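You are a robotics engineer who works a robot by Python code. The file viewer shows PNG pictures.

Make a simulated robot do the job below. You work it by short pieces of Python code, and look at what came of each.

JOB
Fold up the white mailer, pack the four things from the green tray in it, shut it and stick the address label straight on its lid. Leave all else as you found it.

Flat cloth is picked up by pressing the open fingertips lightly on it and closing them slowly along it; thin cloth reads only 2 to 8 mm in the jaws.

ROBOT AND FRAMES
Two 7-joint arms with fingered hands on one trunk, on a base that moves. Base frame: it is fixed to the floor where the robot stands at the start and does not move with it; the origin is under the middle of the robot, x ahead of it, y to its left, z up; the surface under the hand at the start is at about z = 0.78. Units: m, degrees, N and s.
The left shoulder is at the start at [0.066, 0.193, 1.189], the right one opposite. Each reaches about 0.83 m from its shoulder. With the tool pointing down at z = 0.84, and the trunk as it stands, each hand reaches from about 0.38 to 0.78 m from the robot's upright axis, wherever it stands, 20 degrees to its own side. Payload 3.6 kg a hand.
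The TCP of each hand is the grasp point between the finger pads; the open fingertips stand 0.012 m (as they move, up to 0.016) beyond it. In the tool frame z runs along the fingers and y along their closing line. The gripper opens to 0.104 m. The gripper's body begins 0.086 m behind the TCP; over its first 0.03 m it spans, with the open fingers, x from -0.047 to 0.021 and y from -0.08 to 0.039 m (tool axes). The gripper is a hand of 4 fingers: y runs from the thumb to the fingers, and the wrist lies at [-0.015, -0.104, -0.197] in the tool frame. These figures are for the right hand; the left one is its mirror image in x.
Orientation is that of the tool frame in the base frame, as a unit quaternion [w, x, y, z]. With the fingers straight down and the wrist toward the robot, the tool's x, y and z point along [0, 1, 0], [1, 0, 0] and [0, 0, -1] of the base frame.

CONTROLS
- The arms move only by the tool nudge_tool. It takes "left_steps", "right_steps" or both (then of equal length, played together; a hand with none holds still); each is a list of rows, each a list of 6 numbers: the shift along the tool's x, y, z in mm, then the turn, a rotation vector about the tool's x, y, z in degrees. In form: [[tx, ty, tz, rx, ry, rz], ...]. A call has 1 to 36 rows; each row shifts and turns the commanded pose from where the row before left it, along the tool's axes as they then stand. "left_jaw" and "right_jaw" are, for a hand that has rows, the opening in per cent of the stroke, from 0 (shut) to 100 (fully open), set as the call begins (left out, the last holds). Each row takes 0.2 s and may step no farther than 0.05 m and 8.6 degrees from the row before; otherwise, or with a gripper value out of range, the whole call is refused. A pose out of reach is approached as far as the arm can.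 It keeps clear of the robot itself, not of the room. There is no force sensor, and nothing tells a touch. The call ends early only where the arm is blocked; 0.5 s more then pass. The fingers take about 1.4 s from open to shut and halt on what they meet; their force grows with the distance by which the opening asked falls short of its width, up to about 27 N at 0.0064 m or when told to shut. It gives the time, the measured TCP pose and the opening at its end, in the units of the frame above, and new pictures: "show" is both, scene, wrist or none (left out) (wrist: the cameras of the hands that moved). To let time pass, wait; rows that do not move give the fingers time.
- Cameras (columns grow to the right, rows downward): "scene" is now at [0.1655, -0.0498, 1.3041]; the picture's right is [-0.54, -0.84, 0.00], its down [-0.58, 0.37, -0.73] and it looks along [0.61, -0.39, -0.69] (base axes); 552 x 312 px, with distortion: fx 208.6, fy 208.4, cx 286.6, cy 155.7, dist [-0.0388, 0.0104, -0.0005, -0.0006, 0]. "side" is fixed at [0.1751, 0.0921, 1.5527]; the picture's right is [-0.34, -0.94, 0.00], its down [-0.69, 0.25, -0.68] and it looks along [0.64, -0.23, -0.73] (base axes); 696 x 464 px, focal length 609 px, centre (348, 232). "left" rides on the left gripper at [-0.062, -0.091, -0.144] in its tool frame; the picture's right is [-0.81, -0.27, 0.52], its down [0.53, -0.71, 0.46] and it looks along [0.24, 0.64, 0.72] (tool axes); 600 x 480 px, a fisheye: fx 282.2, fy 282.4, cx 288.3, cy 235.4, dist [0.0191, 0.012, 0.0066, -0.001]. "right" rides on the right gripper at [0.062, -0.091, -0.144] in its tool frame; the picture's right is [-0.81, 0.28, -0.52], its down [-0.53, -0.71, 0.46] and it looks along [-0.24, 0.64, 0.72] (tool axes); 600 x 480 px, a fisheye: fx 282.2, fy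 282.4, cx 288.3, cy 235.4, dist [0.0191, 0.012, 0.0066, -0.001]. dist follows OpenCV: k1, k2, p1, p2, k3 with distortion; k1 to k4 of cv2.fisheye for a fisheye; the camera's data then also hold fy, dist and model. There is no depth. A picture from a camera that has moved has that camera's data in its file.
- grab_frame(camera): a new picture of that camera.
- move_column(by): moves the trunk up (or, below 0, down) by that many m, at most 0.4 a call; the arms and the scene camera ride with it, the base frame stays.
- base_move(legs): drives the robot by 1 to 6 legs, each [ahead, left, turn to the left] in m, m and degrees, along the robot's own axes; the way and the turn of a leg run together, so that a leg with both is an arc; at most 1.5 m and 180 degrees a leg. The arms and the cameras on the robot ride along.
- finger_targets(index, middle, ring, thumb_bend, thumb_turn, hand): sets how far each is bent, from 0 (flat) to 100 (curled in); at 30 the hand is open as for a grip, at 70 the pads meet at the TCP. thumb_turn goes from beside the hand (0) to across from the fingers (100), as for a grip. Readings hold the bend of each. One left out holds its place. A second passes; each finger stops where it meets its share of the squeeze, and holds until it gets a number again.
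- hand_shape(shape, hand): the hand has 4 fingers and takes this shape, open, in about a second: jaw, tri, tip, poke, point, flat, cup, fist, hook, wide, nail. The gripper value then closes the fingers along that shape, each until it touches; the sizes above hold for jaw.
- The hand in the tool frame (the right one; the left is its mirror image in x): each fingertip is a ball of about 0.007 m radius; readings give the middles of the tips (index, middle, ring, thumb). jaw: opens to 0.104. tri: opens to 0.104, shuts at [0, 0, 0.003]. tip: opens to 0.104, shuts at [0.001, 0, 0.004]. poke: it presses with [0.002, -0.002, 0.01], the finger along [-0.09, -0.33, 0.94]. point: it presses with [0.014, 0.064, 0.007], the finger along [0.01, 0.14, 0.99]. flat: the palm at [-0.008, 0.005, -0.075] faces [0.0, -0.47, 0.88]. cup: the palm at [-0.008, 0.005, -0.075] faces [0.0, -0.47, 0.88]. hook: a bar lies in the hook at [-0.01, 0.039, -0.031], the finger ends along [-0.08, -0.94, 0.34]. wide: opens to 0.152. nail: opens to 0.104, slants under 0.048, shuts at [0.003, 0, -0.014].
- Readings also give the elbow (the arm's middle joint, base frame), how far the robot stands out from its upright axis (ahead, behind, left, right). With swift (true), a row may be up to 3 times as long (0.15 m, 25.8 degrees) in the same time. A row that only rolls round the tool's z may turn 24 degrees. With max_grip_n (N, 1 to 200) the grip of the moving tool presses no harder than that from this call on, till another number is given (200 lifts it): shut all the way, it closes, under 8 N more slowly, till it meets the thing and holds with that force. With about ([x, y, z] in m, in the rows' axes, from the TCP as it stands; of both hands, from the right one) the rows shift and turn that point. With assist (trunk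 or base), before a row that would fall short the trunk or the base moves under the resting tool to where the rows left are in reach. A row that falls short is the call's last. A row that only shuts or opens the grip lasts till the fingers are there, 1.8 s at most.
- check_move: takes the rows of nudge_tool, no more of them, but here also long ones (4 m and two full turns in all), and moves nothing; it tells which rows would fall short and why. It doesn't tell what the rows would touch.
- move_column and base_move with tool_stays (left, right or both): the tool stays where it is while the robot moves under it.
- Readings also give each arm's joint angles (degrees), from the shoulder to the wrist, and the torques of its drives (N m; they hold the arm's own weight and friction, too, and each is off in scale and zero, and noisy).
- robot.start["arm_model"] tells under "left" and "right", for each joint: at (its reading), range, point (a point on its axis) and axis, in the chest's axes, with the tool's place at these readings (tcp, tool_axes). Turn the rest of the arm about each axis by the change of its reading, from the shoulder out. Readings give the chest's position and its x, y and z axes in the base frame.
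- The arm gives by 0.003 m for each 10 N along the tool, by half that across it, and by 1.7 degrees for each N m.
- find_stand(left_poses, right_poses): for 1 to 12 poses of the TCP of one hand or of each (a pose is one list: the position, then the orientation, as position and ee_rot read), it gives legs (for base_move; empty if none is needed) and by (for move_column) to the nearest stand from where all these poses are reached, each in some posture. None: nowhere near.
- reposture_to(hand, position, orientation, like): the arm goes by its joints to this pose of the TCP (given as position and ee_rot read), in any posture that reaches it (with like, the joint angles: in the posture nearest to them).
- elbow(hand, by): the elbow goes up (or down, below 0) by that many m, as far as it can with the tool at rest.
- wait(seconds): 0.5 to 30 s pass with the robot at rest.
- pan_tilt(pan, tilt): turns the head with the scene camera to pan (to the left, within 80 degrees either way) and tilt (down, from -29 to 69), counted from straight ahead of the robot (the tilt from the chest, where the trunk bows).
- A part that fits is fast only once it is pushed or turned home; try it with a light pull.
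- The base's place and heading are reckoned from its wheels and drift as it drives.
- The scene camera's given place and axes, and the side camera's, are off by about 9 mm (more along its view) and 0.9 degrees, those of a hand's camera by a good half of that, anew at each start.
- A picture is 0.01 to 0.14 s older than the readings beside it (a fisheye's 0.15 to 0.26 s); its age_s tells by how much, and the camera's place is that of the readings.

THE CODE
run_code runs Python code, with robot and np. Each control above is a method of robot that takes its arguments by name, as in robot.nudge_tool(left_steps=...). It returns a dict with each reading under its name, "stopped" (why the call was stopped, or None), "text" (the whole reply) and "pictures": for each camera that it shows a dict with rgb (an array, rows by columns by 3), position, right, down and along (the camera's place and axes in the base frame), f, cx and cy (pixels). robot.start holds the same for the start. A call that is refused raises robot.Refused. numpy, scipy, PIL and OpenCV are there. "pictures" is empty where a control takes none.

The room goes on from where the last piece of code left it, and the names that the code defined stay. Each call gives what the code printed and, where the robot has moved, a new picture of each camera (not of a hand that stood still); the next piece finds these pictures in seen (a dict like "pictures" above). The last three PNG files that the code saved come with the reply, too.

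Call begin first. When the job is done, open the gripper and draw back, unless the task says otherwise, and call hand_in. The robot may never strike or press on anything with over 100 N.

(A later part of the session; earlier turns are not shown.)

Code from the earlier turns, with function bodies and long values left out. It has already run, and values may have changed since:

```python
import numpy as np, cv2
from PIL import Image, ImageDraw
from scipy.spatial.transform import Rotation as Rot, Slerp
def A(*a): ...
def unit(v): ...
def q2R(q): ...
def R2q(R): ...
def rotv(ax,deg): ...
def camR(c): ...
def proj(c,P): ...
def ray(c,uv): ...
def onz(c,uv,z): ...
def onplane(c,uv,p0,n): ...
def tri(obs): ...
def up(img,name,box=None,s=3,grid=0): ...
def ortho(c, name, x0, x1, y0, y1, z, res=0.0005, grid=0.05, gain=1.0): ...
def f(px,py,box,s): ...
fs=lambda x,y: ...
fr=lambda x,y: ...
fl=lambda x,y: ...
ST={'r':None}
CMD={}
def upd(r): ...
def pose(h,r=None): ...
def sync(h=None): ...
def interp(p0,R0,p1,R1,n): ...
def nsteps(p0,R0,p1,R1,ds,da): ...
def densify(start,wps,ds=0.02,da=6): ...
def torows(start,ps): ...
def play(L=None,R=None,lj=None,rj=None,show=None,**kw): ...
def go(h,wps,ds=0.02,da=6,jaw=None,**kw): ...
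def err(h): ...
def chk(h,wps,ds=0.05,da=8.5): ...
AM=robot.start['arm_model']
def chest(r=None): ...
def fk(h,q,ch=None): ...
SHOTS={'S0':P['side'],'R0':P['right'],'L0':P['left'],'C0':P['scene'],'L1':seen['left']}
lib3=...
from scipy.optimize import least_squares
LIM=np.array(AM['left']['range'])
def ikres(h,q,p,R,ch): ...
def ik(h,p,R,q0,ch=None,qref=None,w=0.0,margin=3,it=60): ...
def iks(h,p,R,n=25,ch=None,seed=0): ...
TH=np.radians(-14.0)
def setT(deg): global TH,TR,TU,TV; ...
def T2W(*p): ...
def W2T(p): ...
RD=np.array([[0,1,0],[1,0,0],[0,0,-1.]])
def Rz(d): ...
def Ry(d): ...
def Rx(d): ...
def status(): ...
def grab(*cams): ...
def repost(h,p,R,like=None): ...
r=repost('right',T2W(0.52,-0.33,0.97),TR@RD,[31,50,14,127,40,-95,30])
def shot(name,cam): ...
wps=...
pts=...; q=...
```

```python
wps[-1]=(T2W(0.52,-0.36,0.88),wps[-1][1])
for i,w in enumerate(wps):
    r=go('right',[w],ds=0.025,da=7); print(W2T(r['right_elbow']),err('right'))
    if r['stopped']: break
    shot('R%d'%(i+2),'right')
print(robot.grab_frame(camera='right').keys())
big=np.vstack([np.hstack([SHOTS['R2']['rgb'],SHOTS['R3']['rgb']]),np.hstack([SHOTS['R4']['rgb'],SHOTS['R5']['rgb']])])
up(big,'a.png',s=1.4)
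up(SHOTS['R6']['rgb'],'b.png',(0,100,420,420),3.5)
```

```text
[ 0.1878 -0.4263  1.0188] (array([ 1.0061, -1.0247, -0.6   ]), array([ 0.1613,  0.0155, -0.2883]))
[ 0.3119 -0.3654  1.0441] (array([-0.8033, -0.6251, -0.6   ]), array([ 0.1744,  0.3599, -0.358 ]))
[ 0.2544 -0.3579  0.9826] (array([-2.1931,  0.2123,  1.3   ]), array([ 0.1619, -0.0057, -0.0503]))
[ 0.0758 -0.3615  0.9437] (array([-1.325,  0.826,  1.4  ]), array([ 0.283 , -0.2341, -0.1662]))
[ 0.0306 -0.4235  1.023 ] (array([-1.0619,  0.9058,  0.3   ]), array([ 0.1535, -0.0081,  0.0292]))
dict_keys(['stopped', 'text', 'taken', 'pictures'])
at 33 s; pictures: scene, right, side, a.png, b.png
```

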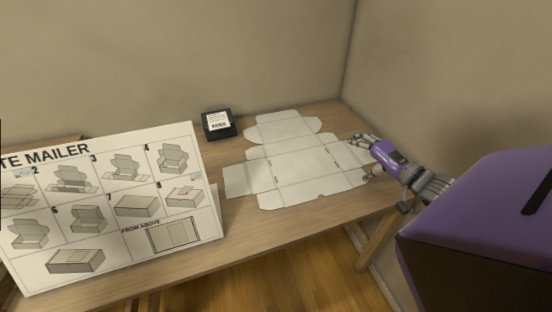

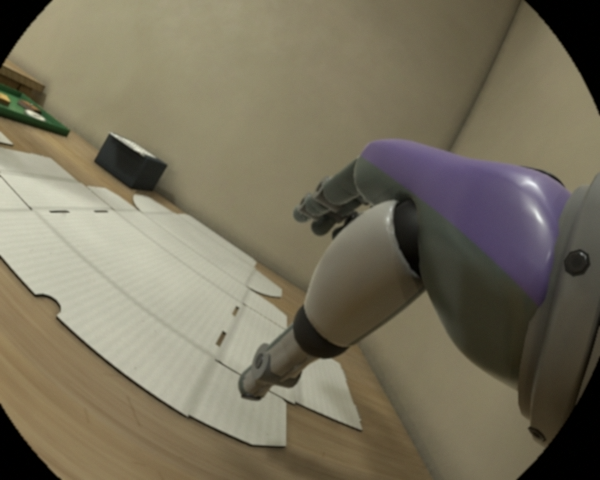

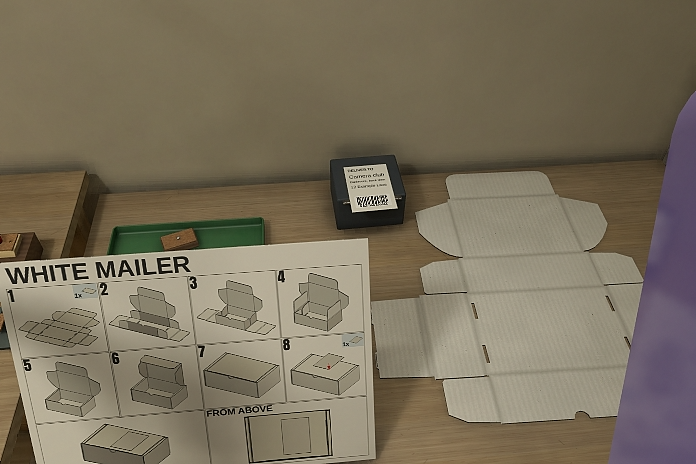

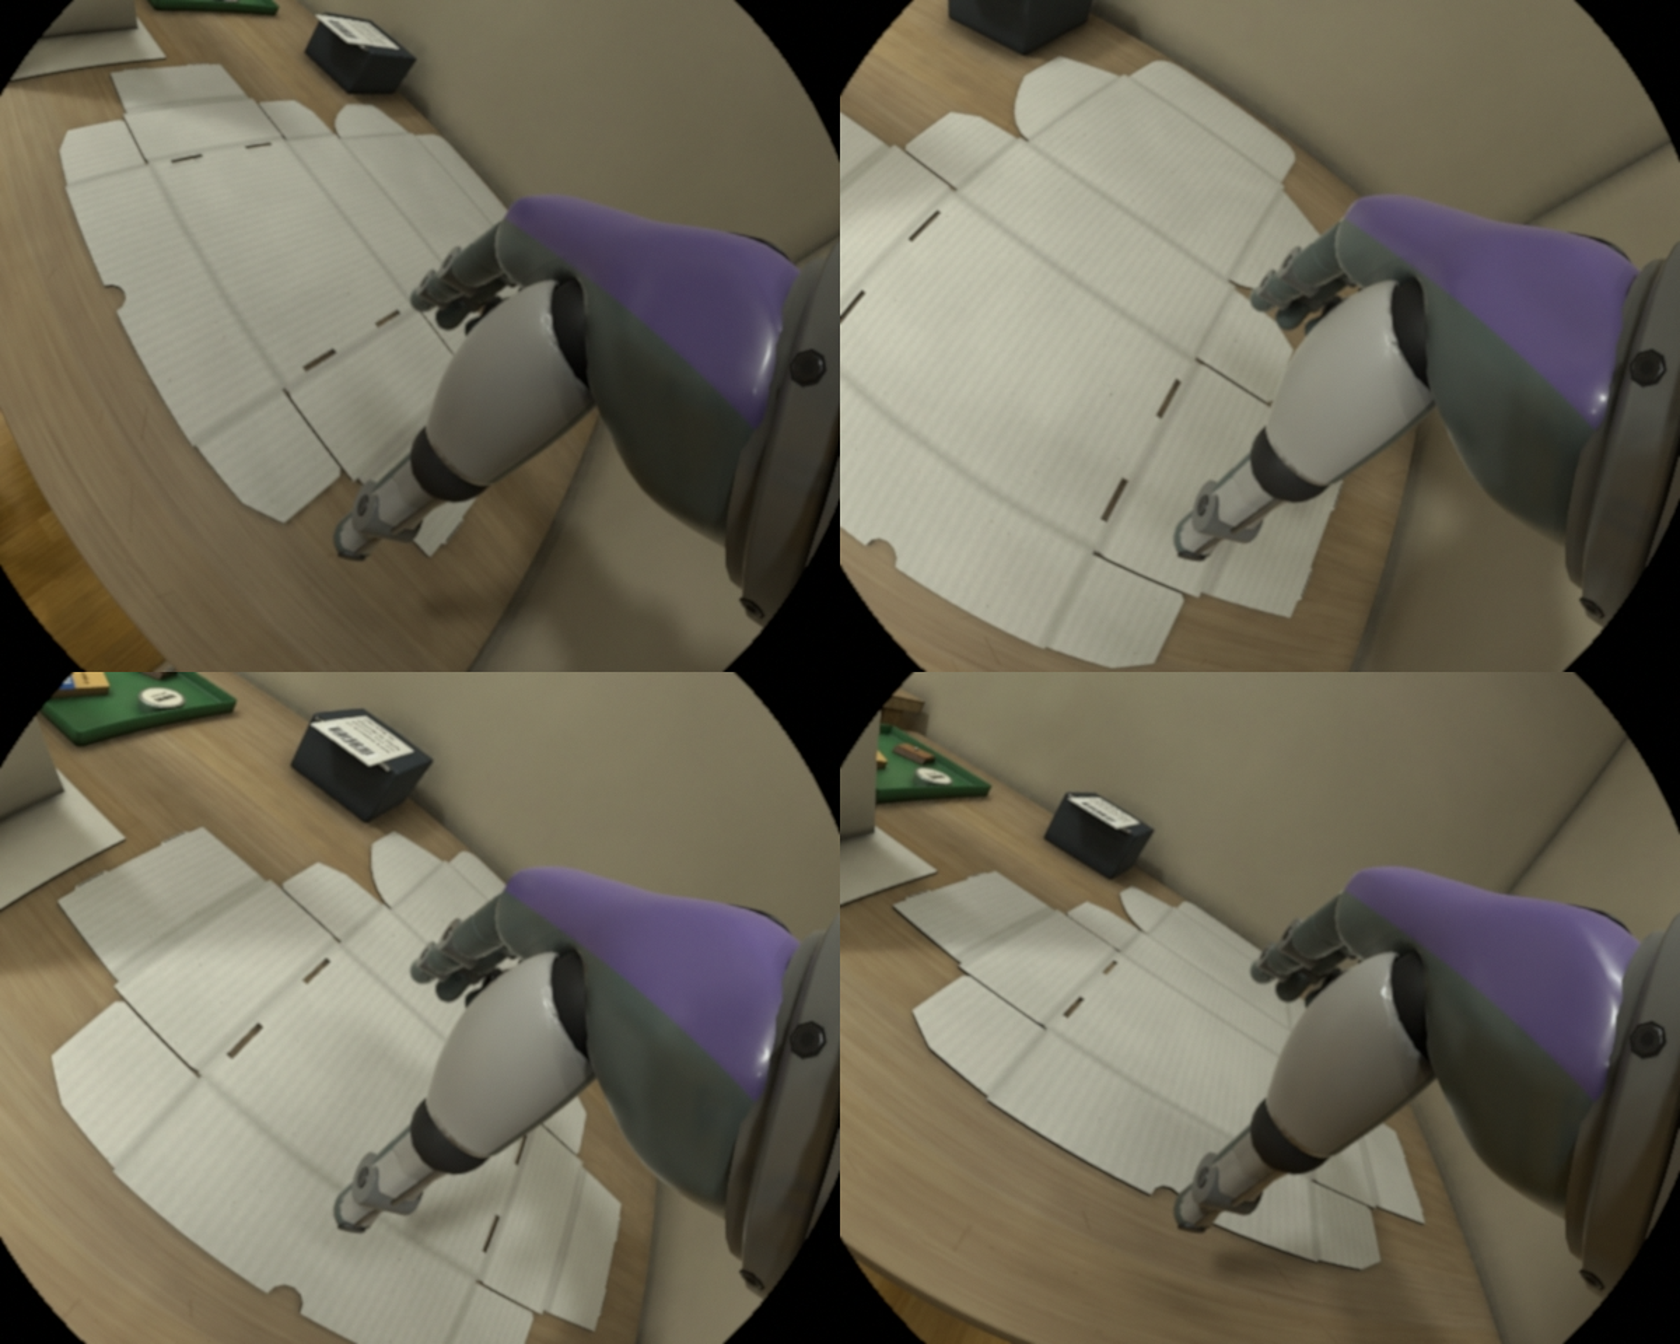

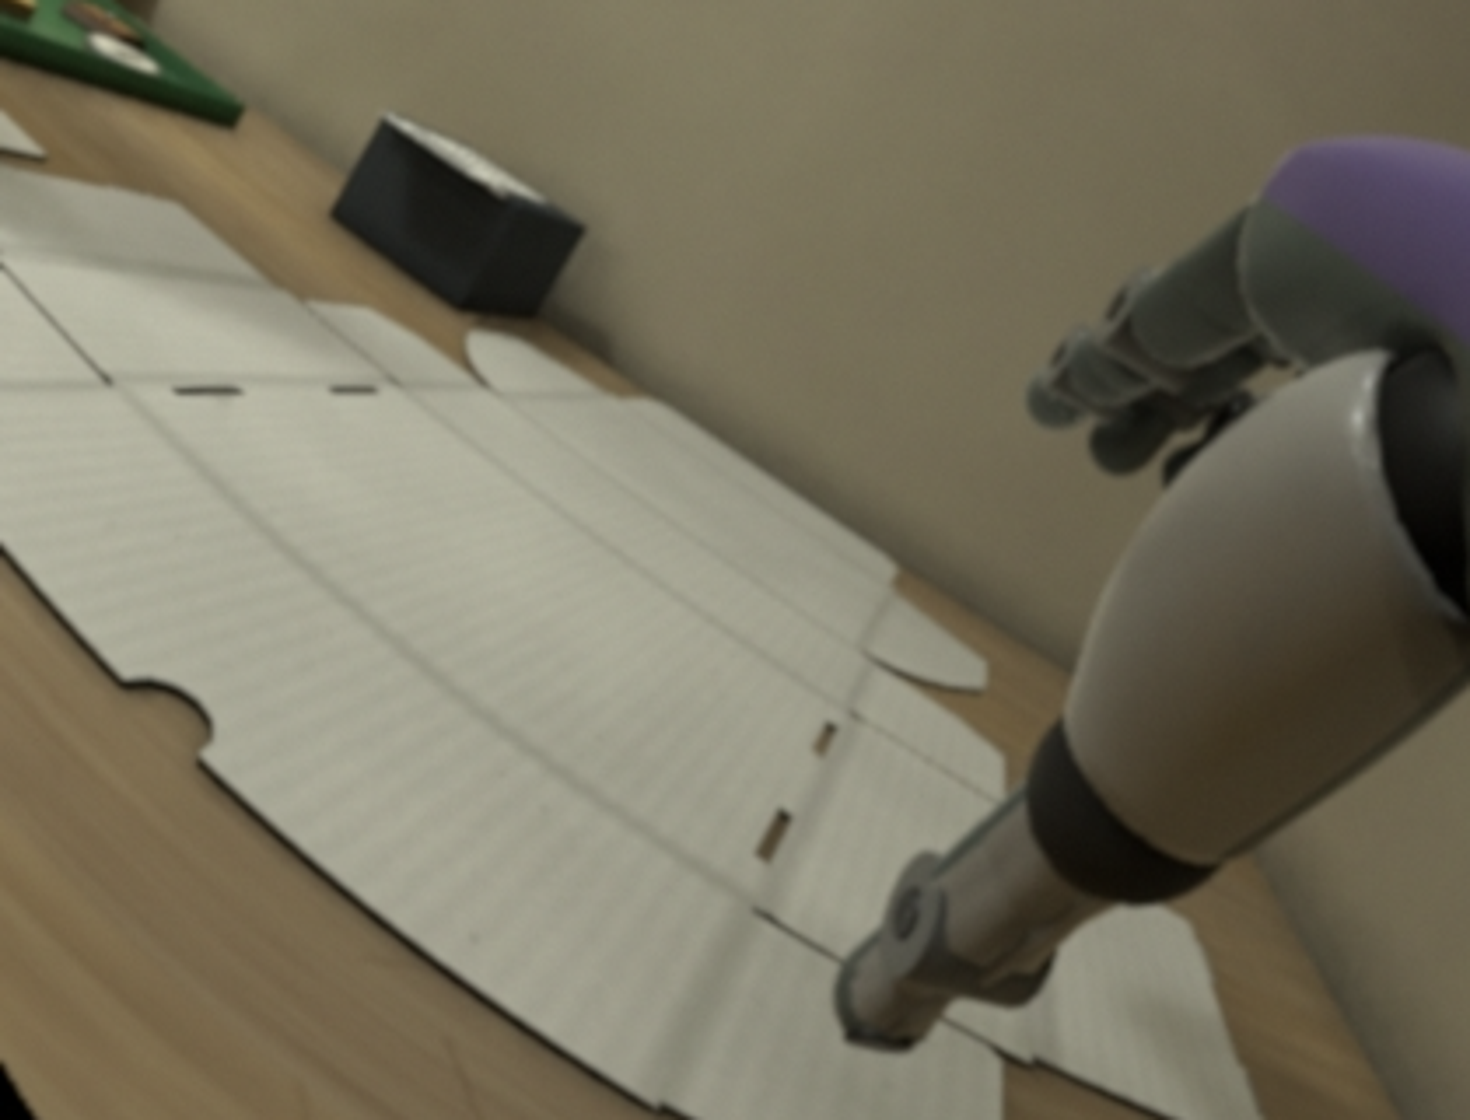

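```python
lib4=r'''
def planeimg(c,o,ex,ey,w,h,res):
    # image col along ex, row along ey, centred at o
    a=(np.arange(w)-(w-1)/2)*res; b=(np.arange(h)-(h-1)/2)*res
    Aa,Bb=np.meshgrid(a,b); P=A(o)+Aa.ravel()[:,None]*A(ex)+Bb.ravel()[:,None]*A(ey)
    uv=proj(c,P).astype(np.float32).reshape(h,w,2)
    behind=((P-c['position'])@c['along']).reshape(h,w)<0
    if c.get('model')!='fisheye': uv[behind]=-10
    return cv2.remap(c['rgb'],uv[...,0],uv[...,1],cv2.INTER_CUBIC)
def orthoT(c,name,u0,u1,v0,v1,z,res=0.0005,grid=0.05,gain=1.0,F=None):
    o,Rf=F if F is not None else (np.zeros(3),TR)
    w=int(round((v1-v0)/res))+1; h=int(round((u1-u0)/res))+1
    img=planeimg(c,o+Rf@A((u0+u1)/2,(v0+v1)/2,z),-Rf[:,1],-Rf[:,0],w,h,res)
    im=Image.fromarray(np.clip(img*gain,0,255).astype(np.uint8)); d=ImageDraw.Draw(im)
    if grid:
        for x in np.arange(np.ceil(u0/grid)*grid,u1,grid):
            r=(u1-x)/res; d.text((2,r-5),'%.2f'%x,fill=(255,255,0))
            for y in np.arange(np.ceil(v0/grid)*grid,v1,grid):
                cc=(v1-y)/res; d.line([cc-3,r,cc+3,r],fill=(255,0,0)); d.line([cc,r-3,cc,r+3],fill=(255,0,0))
        for y in np.arange(np.ceil(v0/grid)*grid,v1,grid):
            d.text(((v1-y)/res-12,2),'%.2f'%y,fill=(255,255,0))
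    if name: im.save(name)
    return im
'''
open('lib4.py','w').write(lib4); exec(lib4)
orthoT(SHOTS['R1'],'a.png',0.42,1.0,-0.56,0.08,0.803,0.0005)
orthoT(SHOTS['R3'],'b.png',0.42,1.0,-0.56,0.08,0.803,0.0005)
```

```text
at 33 s; pictures: a.png, b.png
```

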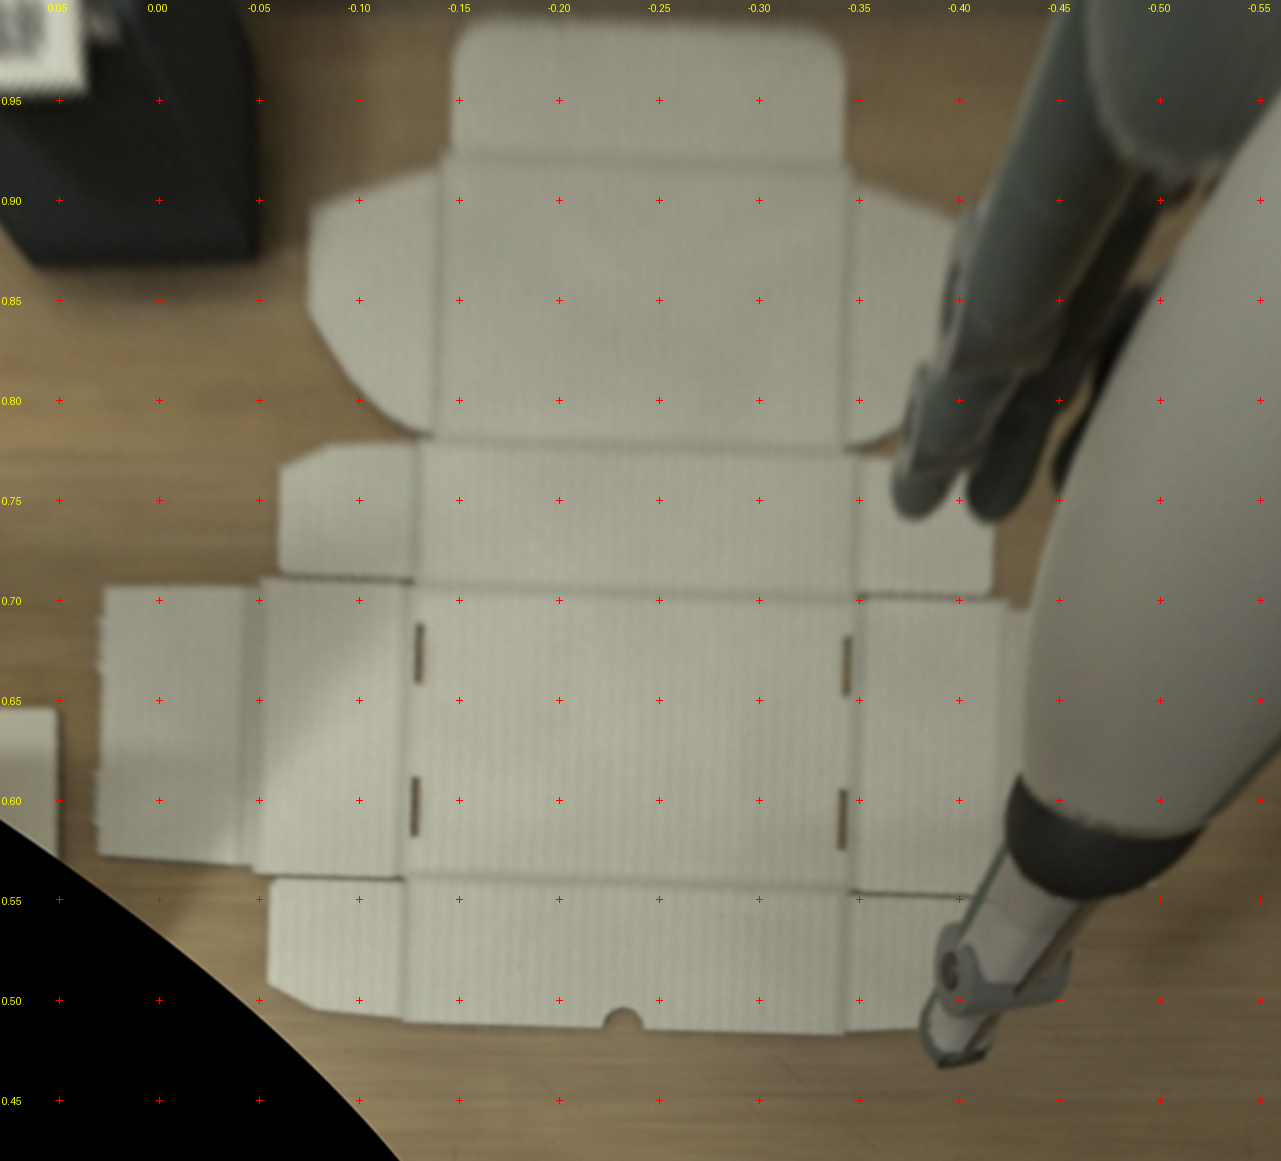

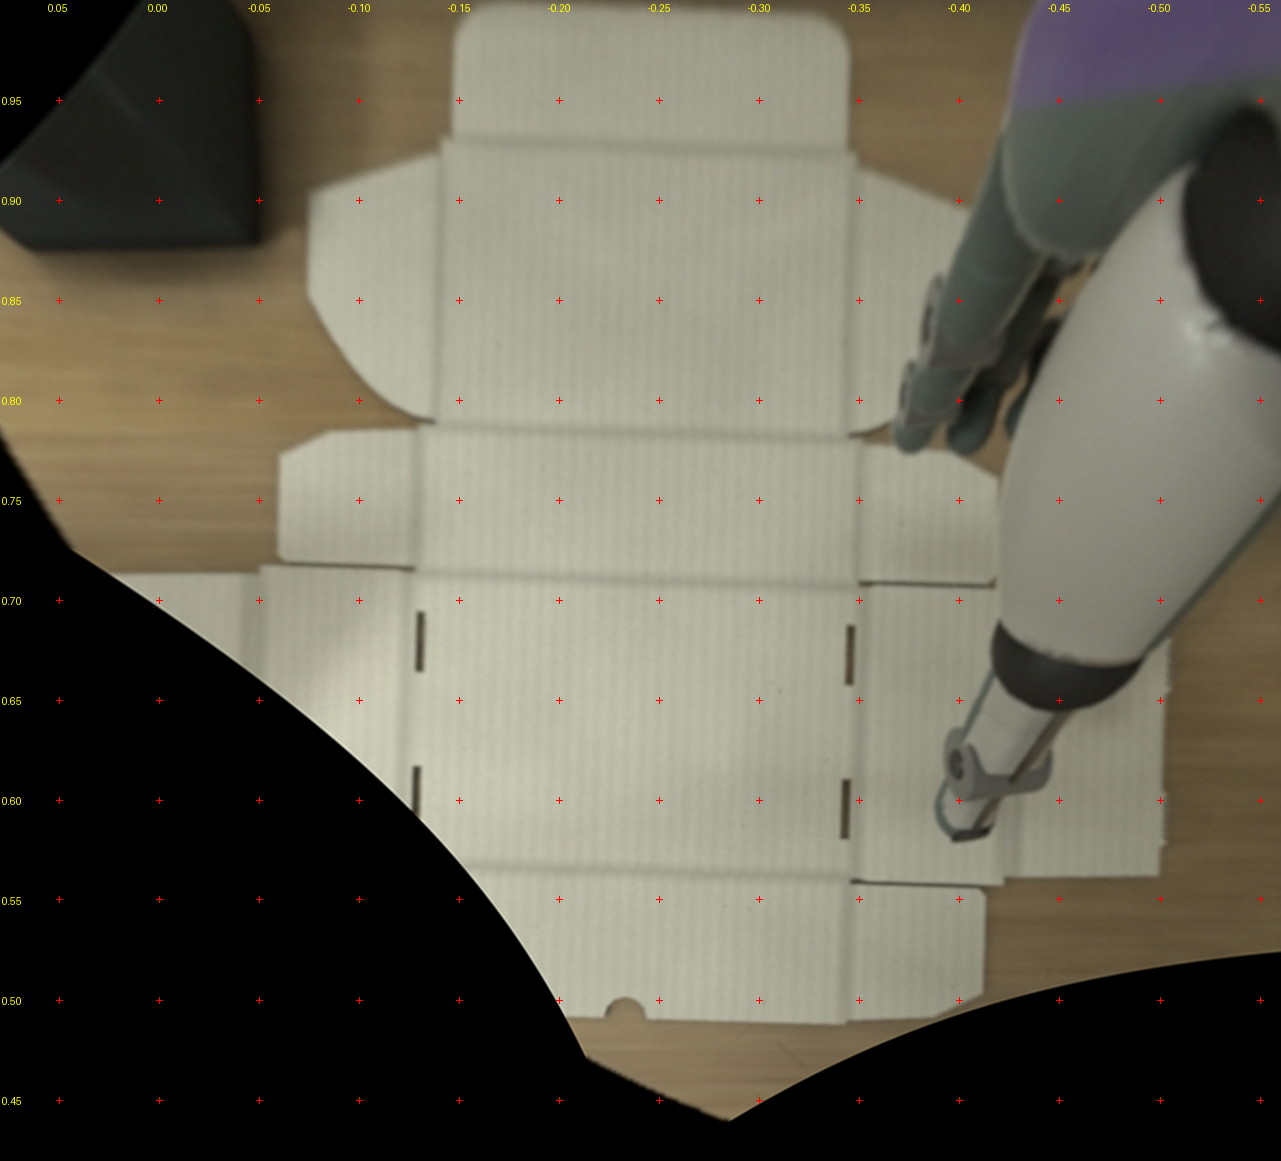

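```python
lib5=r'''
CAL={k:np.zeros(6) for k in ('left','right','side','scene')}
def corr(c,d):
    c2=dict(c); R=camR(c); R2=R@Rot.from_rotvec(d[3:]).as_matrix()
    c2['position']=c['position']+R@d[:3]; c2['right'],c2['down'],c2['along']=R2[:,0],R2[:,1],R2[:,2]; return c2
def gray(im): 
    im=im.astype(np.float32); return im[...,2]*0.7+im[...,1]*0.3
def match(cref,ctgt,p,res=0.0007,hw=22,sr=28,ptgt=None):
    a=gray(planeimg(cref,p,-TV,-TU,2*hw+1,2*hw+1,res)); n=2*(hw+sr)+1
    pt=p if ptgt is None else ptgt
    b=gray(planeimg(ctgt,pt,-TV,-TU,n,n,res))
    a=cv2.GaussianBlur(a,(0,0),1.2); b=cv2.GaussianBlur(b,(0,0),1.2)
    m=cv2.matchTemplate(b,a,cv2.TM_CCOEFF_NORMED); _,s,_,(x,y)=cv2.minMaxLoc(m)
    if not(0<x<2*sr and 0<y<2*sr): return None,0
    dx=0.5*(m[y,x-1]-m[y,x+1])/(m[y,x-1]-2*m[y,x]+m[y,x+1]-1e-9); dy=0.5*(m[y-1,x]-m[y+1,x])/(m[y-1,x]-2*m[y,x]+m[y+1,x]-1e-9)
    q=pt-TV*(x+dx-sr)*res-TU*(y+dy-sr)*res
    return proj(ctgt,q)[0],s
'''
open('lib5.py','w').write(lib5); exec(lib5)
KIND={'S':'side','R':'right','L':'left','C':'scene'}
FE={'slotLB':(0.673,-0.130),'slotLF':(0.597,-0.128),'slotRB':(0.667,-0.344),'slotRF':(0.591,-0.3415),'notch':(0.492,-0.232),
'slitLF':(0.561,-0.122),'slitLB':(0.709,-0.127),'slitRF':(0.554,-0.345),'slitRB':(0.703,-0.349),'innerLF':(0.573,0.031),'innerLB':(0.707,0.028),
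'earLF':(0.505,-0.06),'earLB':(0.769,-0.066),'lidLB':(0.782,-0.133),'flapL':(0.918,-0.143),'flapR':(0.914,-0.344),'wingL':(0.896,-0.076),'flapTL':(0.98,-0.153),
'sideLF':(0.563,-0.053),'sideLB':(0.711,-0.056)}
FP={k:T2W(v[0],v[1],0.803) for k,v in FE.items()}
OBS=[]
names=['R0','R1','R2','R3','R4','R5','R6','L0','L1','L2','S2','C0']
for k,p in FP.items():
    line=k
    for n in names:
        c=SHOTS[n]
        uv0=proj(c,p)[0]
        if not(10<uv0[0]<c['rgb'].shape[1]-10 and 10<uv0[1]<c['rgb'].shape[0]-10): continue
        uv,s=match(SHOTS['R1'],c,p,sr=45 if n[0]=='S' else 28)
        if s>0.85: OBS.append((k,n,uv,s)); line+=' %s:%.2f'%(n,s)
    print(line)
def BA(OBS,FP,free=('left','right','side','scene'),loss='soft_l1'):
    keys=sorted({o[0] for o in OBS}); idx={k:i for i,k in enumerate(keys)}
    x0=np.r_[np.concatenate([CAL[k] for k in free]),np.concatenate([FP[k] for k in keys])]
    byn={}
    for o in OBS: byn.setdefault(o[1],[]).append(o)
    def res(x):
        cal=dict(CAL); 
        for i,k in enumerate(free): cal[k]=x[6*i:6*i+6]
        Pn=x[6*len(free):].reshape(-1,3); out=[]
        for n,os_ in byn.items():
            c=corr(SHOTS[n],cal[KIND[n[0]]])
            out.append((proj(c,Pn[[idx[o[0]] for o in os_]])-np.array([o[2] for o in os_])).ravel()/0.6)
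        for k in free:
            s=(0.003,0.006) if k in('left','right') else (0.006,0.01)
            out.append(cal[k][:3]/s[0]); out.append(cal[k][3:]/s[1])
        return np.concatenate(out)
    s=least_squares(res,x0,loss=loss,x_scale=0.001)
    for i,k in enumerate(free): CAL[k]=s.x[6*i:6*i+6].copy()
    Pn=s.x[6*len(free):].reshape(-1,3); rr=res(s.x)*0.6; i=0
    for n,os_ in byn.items():
        e=rr[i:i+2*len(os_)].reshape(-1,2); i+=2*len(os_); print(n,len(os_),'med px',np.median(np.linalg.norm(e,axis=1)).round(2),'max',np.linalg.norm(e,axis=1).max().round(2),'mean',e.mean(0).round(2))
    return {k:Pn[idx[k]] for k in keys}
FP2=BA(OBS,FP)
for k in CAL: print(k,CAL[k][:3]*1000,np.degrees(CAL[k][3:]))
for k,p in FP2.items(): print(k,W2T(p))
```

```text
slotLB R0:0.99 R1:1.00 R2:0.99 R3:0.98 R4:0.97 R5:0.99 L0:0.98 L1:0.98 L2:0.98 S2:0.94 C0:0.98
slotLF R0:0.99 R1:1.00 R2:0.99 R4:0.97 R5:0.98 R6:0.86 L0:0.98 L1:0.99 S2:0.96 C0:0.97
slotRB R1:1.00 R2:0.98 R3:0.97 R6:0.90 S2:0.93 C0:0.97
slotRF R0:0.89 R1:1.00 R2:0.97 R3:0.95 R4:0.94 R6:0.93 C0:0.97
notch R0:1.00 R1:1.00 R2:1.00 R3:1.00 R4:1.00 S2:0.98 C0:0.98
slitLF R0:0.99 R1:1.00 R2:1.00 R4:0.97 R5:0.98 L0:0.98 L1:0.98 S2:0.92 C0:0.93
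slitLB R0:0.90 R1:1.00 R2:0.99 R3:0.99 R4:0.99 L0:0.88 L1:0.95 L2:0.92 C0:0.85
slitRF R1:1.00 R2:0.98 R3:0.97 R4:0.97 C0:0.90
slitRB R1:1.00 R3:0.95 C0:0.89
innerLF R0:0.90 R2:0.90 R4:0.89 R5:0.89 C0:0.88
innerLB R0:1.00 R1:1.00 R2:1.00 R4:1.00 C0:1.00
earLF R0:0.92 R1:1.00 R2:0.92 R4:0.92 R5:0.91 L0:0.92 L1:0.91 L2:0.91 S2:0.89 C0:0.91
earLB R0:1.00 R1:1.00 R2:1.00 R3:1.00 R4:1.00 L0:0.99 L1:1.00 L2:0.99 S2:0.97 C0:0.99
lidLB R0:0.98 R1:1.00 R2:1.00 R3:0.99 R4:0.99 L0:0.98 L1:0.98 L2:0.98 S2:0.91 C0:0.98
flapL R0:1.00 R1:1.00 R2:1.00 R3:0.99 R4:1.00 R6:0.90 L0:0.99 L1:0.99 L2:0.99 S2:0.95 C0:1.00
flapR R1:1.00 R3:0.99 L0:0.99 L1:0.99 L2:0.99 S2:0.96 C0:0.99
wingL R0:1.00 R1:1.00 R2:1.00 R3:1.00 R4:1.00 L0:0.99 L1:0.99 L2:0.93 S2:0.97 C0:1.00
flapTL R0:1.00 R1:1.00 R2:0.99 R3:1.00 R4:1.00 L0:0.99 L1:0.99 L2:0.99 S2:0.95 C0:1.00
sideLF R0:1.00 R1:1.00 R2:1.00 R4:0.99 R5:0.99 L0:1.00 L1:0.99 L2:0.99 S2:0.96 C0:0.99
sideLB R0:0.99 R1:1.00 R2:1.00 R3:0.99 R4:1.00 L0:0.99 L1:0.99 L2:0.89 S2:0.93 C0:0.99
R0 16 med px 0.3 max 0.79 mean [-0.17  0.19]
R1 19 med px 0.64 max 0.95 mean [-0.01 -0.52]
R2 18 med px 0.46 max 1.6 mean [ 0.12 -0.13]
R3 14 med px 0.54 max 0.66 mean [0.12 0.37]
R4 17 med px 0.28 max 0.71 mean [0.   0.11]
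R5 6 med px 1.41 max 1.7 mean [ 0.15 -1.45]
L0 13 med px 0.37 max 0.57 mean [ 0.15 -0.25]
L1 13 med px 0.36 max 0.61 mean [-0.02  0.33]
L2 11 med px 0.34 max 2.62 mean [-0.23  0.11]
S2 14 med px 0.17 max 0.48 mean [ 0.01 -0.01]
C0 20 med px 0.2 max 0.32 mean [ 0.01 -0.  ]
R6 4 med px 12.3 max 19.04 mean [-8.7   6.08]
left [-4.4291 -0.0465 -1.1053] [-0.1539 -0.5823  0.1193]
right [ 0.4254  4.9213 10.3213] [-0.3085  0.2564 -0.0977]
side [  0.6125  -1.9178 -22.7349] [ 0.6785  0.5705 -0.176 ]
scene [ 6.2753  0.6921 -0.2711] [0.215  0.4656 0.4299]
earLB [ 0.7808 -0.069   0.7853]
earLF [ 0.51   -0.0617  0.7842]
flapL [ 0.9338 -0.1482  0.7854]
flapR [ 0.9306 -0.3552  0.7849]
flapTL [ 0.9965 -0.1594  0.7856]
innerLB [0.7182 0.0282 0.7842]
innerLF [0.5808 0.0327 0.7832]
lidLB [ 0.795  -0.1371  0.7845]
notch [ 0.4958 -0.2385  0.786 ]
sideLB [ 0.722  -0.0581  0.7847]
sideLF [ 0.5698 -0.0542  0.7837]
slitLB [ 0.7195 -0.1311  0.785 ]
slitLF [ 0.5679 -0.1252  0.7834]
slitRB [ 0.714  -0.3602  0.7836]
slitRF [ 0.5593 -0.355   0.7855]
slotLB [ 0.6825 -0.134   0.7847]
slotLF [ 0.6046 -0.1317  0.7842]
slotRB [ 0.6743 -0.3538  0.7884]
slotRF [ 0.5972 -0.351   0.7877]
wingL [ 0.9104 -0.0801  0.7857]
at 33 s; pictures: none, as the robot has not moved
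```

```python
def C(n): return corr(SHOTS[n],CAL[KIND[n[0]]])
def rematch(FP,names,ref='R1',thr=0.88,sr=20):
    OBS=[]
    for k,p in FP.items():
        for n in names:
            c=C(n); uv0=proj(c,p)[0]
            if not(10<uv0[0]<c['rgb'].shape[1]-10 and 10<uv0[1]<c['rgb'].shape[0]-10): continue
            uv,s=match(C(ref),c,p,sr=sr)
            if s>thr: OBS.append((k,n,uv,s))
    return OBS
FP2.pop('innerLF',None)
for it in range(2):
    OBS=rematch(FP2,names,sr=30); FP2=BA(OBS,FP2)
for k in CAL: print(k,CAL[k][:3]*1000,np.degrees(CAL[k][3:]))
for k,p in FP2.items(): print(k,W2T(p))
r=upd(robot.wait(seconds=0.5))
def tipsW(h,r=None):
    r=r or ST['r']; p,R=pose(h,r); return p+A(r[h+'_fingertips'])@R.T
def mark(c,pts,name,box=None,s=3,rad=None,col=(255,0,0),im=None):
    im=im or up(c['rgb'],None,box,s); d=ImageDraw.Draw(im); b=box or (0,0)
    for p in np.atleast_2d(pts):
        u=proj(c,p)[0]; x,y=(u[0]+.5-b[0])*s,(u[1]+.5-b[1])*s
        rr=3 if rad is None else rad/np.linalg.norm(p-c['position'])*c['f']*s
        d.ellipse([x-rr,y-rr,x+rr,y+rr],outline=col)
    if name: im.save(name)
    return im
c=grab('right')[0]
im=mark(c,tipsW('right'),None,(200,150,400,420),4,0.007)
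mark(corr(c,CAL['right']),tipsW('right'),'a.png',(200,150,400,420),4,0.007,(0,255,0),im)
```

```text
R0 15 med px 0.31 max 0.81 mean [0.17 0.21]
R1 19 med px 0.57 max 0.8 mean [-0.24 -0.38]
R2 17 med px 0.3 max 0.55 mean [0.11 0.18]
R3 14 med px 0.56 max 0.74 mean [0.04 0.32]
R4 16 med px 0.27 max 0.79 mean [0.18 0.17]
R5 13 med px 0.55 max 0.96 mean [-0.29 -0.47]
R6 17 med px 0.28 max 0.92 mean [-0.02 -0.04]
L0 12 med px 0.34 max 0.49 mean [ 0.13 -0.23]
L1 13 med px 0.31 max 0.64 mean [-0.03  0.31]
L2 11 med px 0.35 max 2.56 mean [-0.18  0.11]
S2 14 med px 0.15 max 0.22 mean [-0. -0.]
C0 18 med px 0.14 max 0.28 mean [ 0. -0.]
R0 15 med px 0.31 max 0.97 mean [0.17 0.21]
R1 19 med px 0.57 max 0.81 mean [-0.23 -0.37]
R2 17 med px 0.26 max 0.58 mean [0.11 0.2 ]
R3 14 med px 0.54 max 0.82 mean [0.03 0.33]
R4 16 med px 0.31 max 0.88 mean [0.2  0.16]
R5 13 med px 0.55 max 0.95 mean [-0.3  -0.46]
R6 17 med px 0.3 max 0.98 mean [-0.05 -0.05]
L0 12 med px 0.33 max 0.48 mean [ 0.13 -0.23]
L1 13 med px 0.3 max 0.68 mean [-0.02  0.32]
L2 10 med px 0.4 max 2.55 mean [-0.25  0.17]
S2 13 med px 0.16 max 0.28 mean [-0.   -0.01]
C0 18 med px 0.15 max 0.31 mean [ 0. -0.]
left [-2.5774 -1.6995  2.0277] [-0.2173 -0.6156  0.1865]
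right [ 0.0431  4.1948 14.0822] [-0.4259  0.1386  0.1333]
side [  3.51    -1.7859 -16.9419] [0.7124 0.4486 0.0689]
scene [6.4594 0.0676 4.9861] [0.1118 0.3955 0.7032]
earLB [ 0.7859 -0.0664  0.7826]
earLF [ 0.5124 -0.0598  0.7831]
flapL [ 0.9418 -0.1464  0.7816]
flapR [ 0.9366 -0.3553  0.7811]
flapTL [ 1.0047 -0.1583  0.782 ]
innerLB [0.7227 0.0313 0.7823]
lidLB [ 0.8003 -0.135   0.7813]
notch [ 0.4974 -0.2371  0.7832]
sideLB [ 0.7267 -0.0554  0.7822]
sideLF [ 0.5719 -0.0521  0.7827]
slitLB [ 0.7234 -0.1292  0.7822]
slitLF [ 0.5702 -0.1237  0.782 ]
slitRB [ 0.7156 -0.3598  0.7818]
slitRF [ 0.5604 -0.3542  0.7826]
slotLB [ 0.6859 -0.132   0.7824]
slotLF [ 0.6069 -0.13    0.7822]
slotRB [ 0.6791 -0.354   0.7823]
slotRF [ 0.6    -0.3507  0.7826]
wingL [ 0.9178 -0.0782  0.7826]
at 33 s; pictures: scene, side, a.png
```

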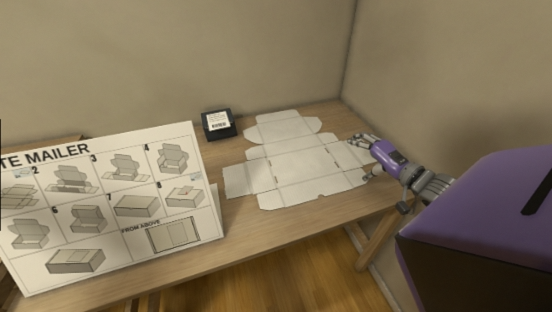

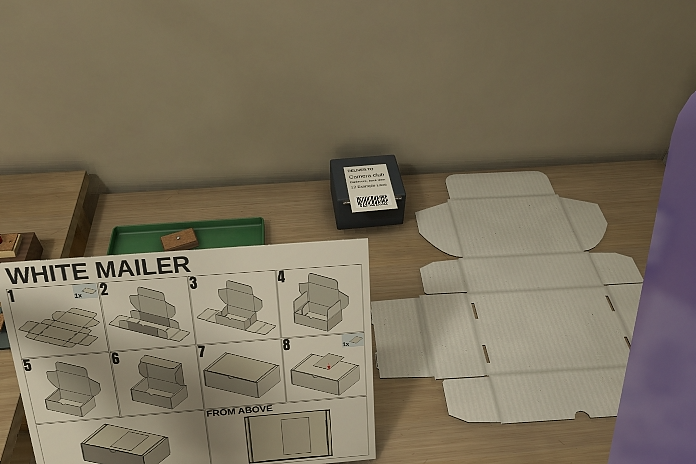

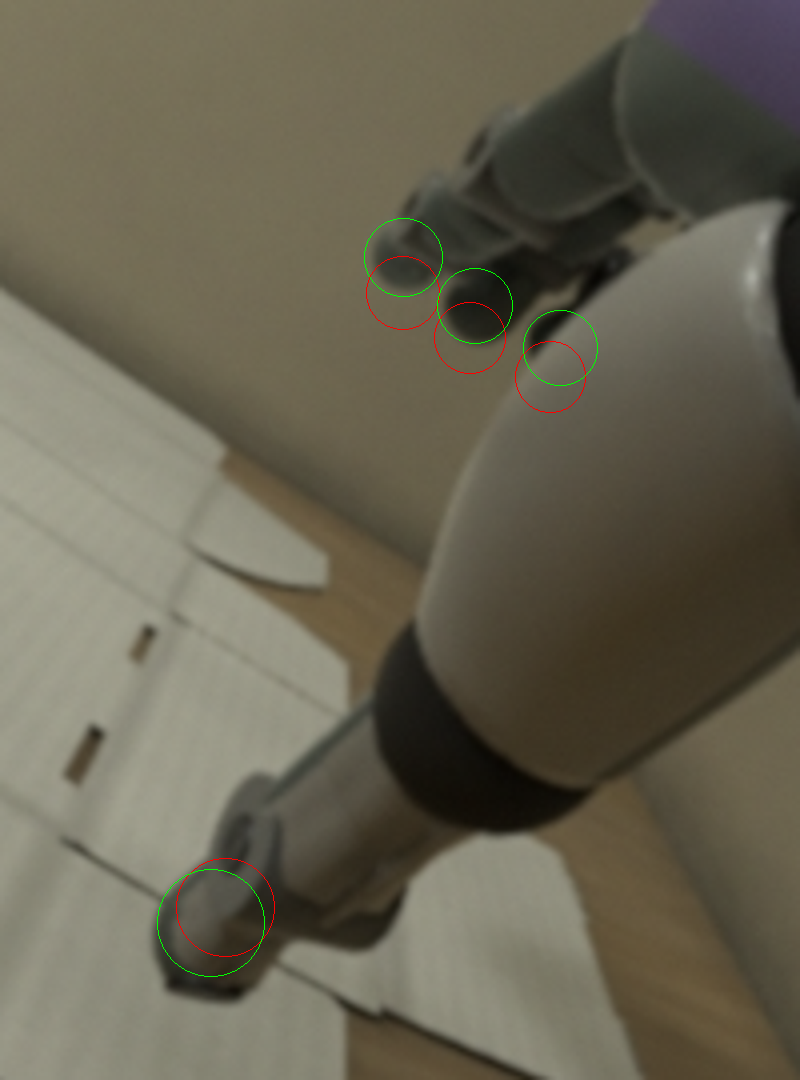

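```python
S=C('S2')
def TT(obs): 
    p,e=tri([(C(n),uv) for n,uv in obs]); return W2T(p),e
for k,(a,b,c) in pts.items() if isinstance(pts,dict) else []: pass
print('cardTR',TT([('S0',fs(133,343)),('L0',fl(718,421))]))
print('cardBR',TT([('S0',fs(160,1116)),('R0',fr(93,548)),('L0',fl(840,1078))]))
print('labFR',TT([('S0',fs(237,241)),('R0',fr(735,300)),('L0',fl(719,262))]))
print('labBR',TT([('S0',fs(196,85)),('R0',fr(820,267)),('L0',fl(635,156))]))
print('labBL',TT([('S0',fs(49,96)),('R0',fr(744,207)),('L0',fl(527,205))]))
print('labFL',TT([('R0',fr(657,237)),('L0',fl(597,318))]))
print('blkFRb',TT([('S0',fs(255,292)),('R0',fr(742,377)),('L0',fl(737,300))]))
print('table front',W2T(onz(C('R0'),[(0,221),(60,299),(120,366),(178,418)],0.78)))
print('table right',W2T(onz(C('R1'),[(378,340),(366,410),(355,478)],0.78)))
print('table back',W2T(onz(C('S2'),[(150,192),(300,182),(420,174),(660,159)],0.78)))
z=S['right']; y=-S['down']; x=np.cross(y,z); Rv=np.stack([x,y,z],1)
pv=S['position']+0.36*S['along']+0.06*S['right']; print(pv,W2T(pv))
for q,pts_ in iks('left',pv,Rv,n=15): print(q.round(0),W2T(pts_[3]),W2T(pts_[5]))
```

```text
cardTR (array([0.5988, 0.056 , 1.065 ]), [0.0004, 0.0004])
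cardBR (array([0.4646, 0.0546, 0.7843]), [0.0006, 0.0009, 0.0006])
labFR (array([ 0.853 , -0.0328,  0.8545]), [0.0001, 0.0002, 0.0002])
labBR (array([ 0.9676, -0.0302,  0.8555]), [0.0003, 0.0002, 0.0005])
labBL (array([0.962 , 0.0474, 0.8578]), [0.0014, 0.0019, 0.0007])
labFL (array([0.8541, 0.0433, 0.8509]), [0.0008, 0.0008])
blkFRb (array([ 0.8881, -0.0522,  0.7834]), [0.0012, 0.0019, 0.0009])
table front [[ 0.3994  0.0306  0.78  ]
 [ 0.4027 -0.1113  0.78  ]
 [ 0.3996 -0.2205  0.78  ]
 [ 0.3961 -0.3134  0.78  ]]
table right [[ 0.6311 -0.6004  0.78  ]
 [ 0.5105 -0.5983  0.78  ]
 [ 0.4063 -0.605   0.78  ]]
table back [[ 1.0184  0.4086  0.78  ]
 [ 1.0184  0.1251  0.78  ]
 [ 1.0184 -0.1094  0.78  ]
 [ 1.0153 -0.599   0.78  ]]
[ 0.3759 -0.0502  1.3053] [0.3768 0.0423 1.3053]
[  62.  -16.    2.  127. -101.   75. -147.] [0.2306 0.1702 0.9613] [0.3325 0.2449 1.2216]
[  65.   11.  -14.  127.  -91.   47. -144.] [0.2123 0.303  0.9649] [0.3325 0.2449 1.2216]
[ 63. -20.   4. 127.  77. -79.  32.] [0.2327 0.1485 0.9676] [0.3324 0.2449 1.2216]
[  63.  -20.    4.  127. -103.   79. -148.] [0.2328 0.1485 0.9676] [0.3325 0.2449 1.2216]
[  63.  -20.    4.  127. -103.   79. -148.] [0.2328 0.1485 0.9676] [0.3325 0.2449 1.2216]
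[  71.   26.  -25.  127.  -83.   29. -145.] [0.1985 0.3763 1.0013] [0.3325 0.2449 1.2216]
[ 77.  35. -35. 127. 108. -18.  28.] [0.189  0.4171 1.0384] [0.3324 0.2449 1.2216]
[  84.   42.  -44.  127.  -51.   10. -169.] [0.1821 0.442  1.0723] [0.3325 0.2449 1.2216]
[  97.   49.  -61.  127. -139.   -9.  -77.] [0.1727 0.4675 1.1283] [0.3324 0.2449 1.2217]
[ 107.   52.  -72.  127. -115.  -14.  -99.] [0.1681 0.4754 1.1612] [0.3324 0.2449 1.2217]
[ 108.   52.  -73.  127. -114.  -15.  -99.] [0.1678 0.4758 1.1636] [0.3324 0.2449 1.2217]
[116.  53. -82. 127.  75.  20.  74.] [0.1647 0.4785 1.1895] [0.3324 0.2449 1.2216]
[-63. 127.  96. 127.  75.  21.  74.] [0.1642 0.4787 1.1933] [0.3324 0.2449 1.2216]
[-38. 129.  67. 127.  87.  37.  69.] [0.1571 0.4695 1.2723] [0.3324 0.2449 1.2216]
[-15. 141.  39. 127.  96.  59.  69.] [0.1537 0.4221 1.3644] [0.3324 0.2449 1.2216]
at 33 s; pictures: none, as the robot has not moved
```

```python
wp=[(pv+A(0.03,0.25,0.0),None),(pv,Rv)]
wp=[(pv,Rv)]
print(chk('left',wp)['text'])
r=go('left',wp,ds=0.03,da=7); status()
HS={}
def hshot(name):
    r=upd(robot.wait(seconds=0.5)); c=grab('side')[0]; HS[name]=(c,r,grab('left')[0]); print(name,r['left_width'],r['left_bend'],r['left_fingertips'])
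hshot('jaw100')
```

```text
every row is in reach
left fingertips at the last pose, as now bent (base frame): [[0.411, -0.066, 1.348], [0.422, -0.071, 1.337], [0.435, -0.071, 1.325], [0.335, -0.037, 1.264]]
left T [0.3764 0.0421 1.3052] q [73.6, 30.9, -29.6, 127.7, 100.6, -23.3, 33.6] elbowT [0.1943 0.4011 1.0186] err [-0.5 -0.  -0.1] [-0.  -0.2  0.2] w 0.1036
right T [ 0.5193 -0.3585  0.8791] q [-19.8, 44.0, 29.9, 109.2, 18.3, 4.3, 33.9] elbowT [ 0.0349 -0.4252  1.0216] err [-0.4  1.6 -0.9] [ 0.1  0.1 -0.2] w 0.1036
jaw100 0.1036 [30.0, 30.0, 30.0, 30.0, 97.0] [[-0.0056, 0.0577, 0.0032], [0.0111, 0.0586, 0.0034], [0.0282, 0.0601, 0.0], [-0.0002, -0.0594, 0.0019]]
at 38 s; pictures: scene, left, side
```

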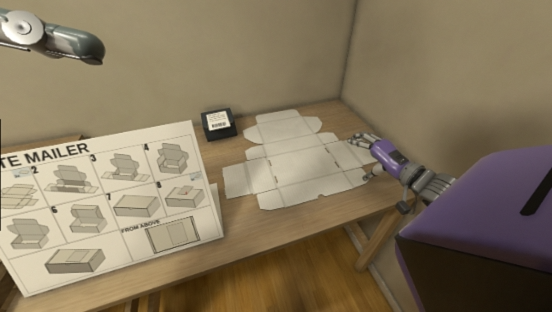

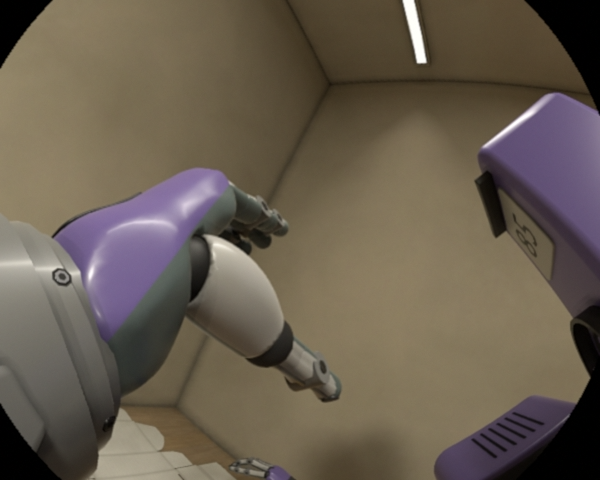

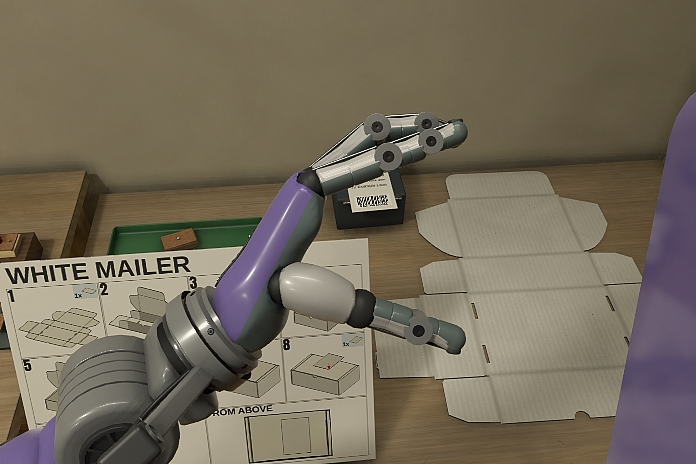

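```python
def jaw(h,v,n=1,**kw):
    return play(L=[CMD[h]]*n,lj=v,**kw) if h=='left' else play(R=[CMD[h]]*n,rj=v,**kw)
def shape(h,s): return upd(robot.hand_shape(shape=s,hand=h))
jaw('left',40); hshot('jaw40'); jaw('left',0); hshot('jaw0')
shape('left','nail'); hshot('nail')
for v in (100,46,25,0):
    jaw('left',v); hshot('nail%d'%v)
for s in ('poke','point','flat','wide','hook'):
    shape('left',s); hshot(s)
def prof(name,res=0.0004,y0=-0.11,y1=0.13,z0=-0.15,z1=0.03):
    c,r,_=HS[name]; c=corr(c,CAL['side']); p,R=pose('left',r)
    w=int((z1-z0)/res); h=int((y1-y0)/res)
    im=Image.fromarray(planeimg(c,p+R@A(0,(y0+y1)/2,(z0+z1)/2),R[:,2],-R[:,1],w,h,res)); d=ImageDraw.Draw(im)
    for y in np.arange(-0.12,0.14,0.02):
        for z in np.arange(-0.16,0.04,0.02):
            a,b=(z-z0)/res,(y1-y)/res; k=4 if abs(y)<1e-6 and abs(z)<1e-6 else 1; d.ellipse([a-k,b-k,a+k,b+k],fill=(255,0,0))
    for t in r['left_fingertips']:
        q=p+R@A(t); u=onplane(c,proj(c,q),p,R[:,0])[0]; t2=R.T@(u-p)
        a,b=(t2[2]-z0)/res,(y1-t2[1])/res; k=0.007/res; d.ellipse([a-k,b-k,a+k,b+k],outline=(0,255,0))
    d.text((5,5),name,fill=(255,255,0)); return np.array(im)
ks=list(HS); print(ks)
Image.fromarray(np.vstack([np.hstack([prof(k) for k in ['jaw100','jaw40','jaw0']]),np.hstack([prof(k) for k in ['nail46','nail25','nail0']])])).save('a.png')
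Image.fromarray(np.vstack([np.hstack([prof(k) for k in ['nail100','poke','point']]),np.hstack([prof(k) for k in ['flat','wide','hook']])])).save('b.png')
```

```text
jaw40 0.0411 [54.0, 54.0, 54.0, 53.0, 100.0] [[-0.0064, 0.0283, 0.0045], [0.0112, 0.0279, 0.0035], [0.0267, 0.0287, -0.0003], [0.0003, -0.0288, 0.0035]]
jaw0 0.0 [71.0, 72.0, 71.0, 75.0, 100.0] [[-0.007, 0.0028, 0.0038], [0.01, 0.0013, 0.0032], [0.0269, 0.0041, -0.0012], [0.0007, -0.0009, 0.0012]]
nail 0.0964 [31.0, 93.0, 95.0, 34.0, 98.0] [[-0.0004, 0.0569, 0.0026], [0.0097, -0.0037, -0.047], [0.0253, -0.0075, -0.0552], [-0.0003, -0.0602, 0.0012]]
nail100 0.0964 [31.0, 93.0, 95.0, 34.0, 98.0] [[-0.0004, 0.0569, 0.0026], [0.0097, -0.0037, -0.047], [0.0253, -0.0075, -0.0552], [-0.0003, -0.0602, 0.0012]]
nail46 0.0472 [60.0, 93.0, 95.0, 39.0, 100.0] [[-0.0009, 0.0308, -0.014], [0.0097, -0.0037, -0.047], [0.0253, -0.0075, -0.0552], [-0.0008, -0.0311, -0.0151]]
nail25 0.0259 [71.0, 93.0, 95.0, 50.0, 100.0] [[-0.0034, 0.0199, -0.0135], [0.0097, -0.0037, -0.047], [0.0253, -0.0075, -0.0552], [-0.0028, -0.0204, -0.0147]]
nail0 0.0 [77.0, 96.0, 98.0, 51.0, 100.0] [[-0.0053, 0.0027, -0.0137], [0.0092, -0.0036, -0.0519], [0.0244, -0.0072, -0.0585], [-0.002, -0.0073, -0.0152]]
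poke 0.0 [71.0, 93.0, 95.0, 100.0, 99.0] [[-0.0017, 0.0003, 0.0039], [0.0095, -0.0043, -0.0472], [0.0248, -0.0067, -0.055], [-0.0066, -0.0026, -0.0412]]
point 0.0 [29.0, 100.0, 100.0, 99.0, 87.0] [[-0.0129, 0.0585, 0.0037], [0.0093, -0.0069, -0.0574], [0.0246, -0.0101, -0.0624], [-0.018, 0.0305, -0.0261]]
flat 0.096 [0.0, 0.0, 1.0, 32.0, 0.0] [[-0.0118, 0.0965, -0.0249], [0.0113, 0.1059, -0.0189], [0.0329, 0.0948, -0.0202], [-0.0399, 0.0565, -0.0472]]
wide 0.1515 [15.0, 16.0, 12.0, 0.0, 100.0] [[-0.0064, 0.0825, -0.014], [0.011, 0.0826, -0.0126], [0.0278, 0.0841, -0.0177], [0.0004, -0.0827, -0.0154]]
hook 0.0398 [59.0, 53.0, 58.0, 77.0, 13.0] [[-0.0076, 0.0329, -0.0152], [0.0101, 0.0365, -0.0098], [0.0274, 0.0312, -0.016], [-0.0488, 0.0482, -0.0423]]
['jaw100', 'jaw40', 'jaw0', 'nail', 'nail100', 'nail46', 'nail25', 'nail0', 'poke', 'point', 'flat', 'wide', 'hook']
at 62 s; pictures: scene, left, side, a.png, b.png
```

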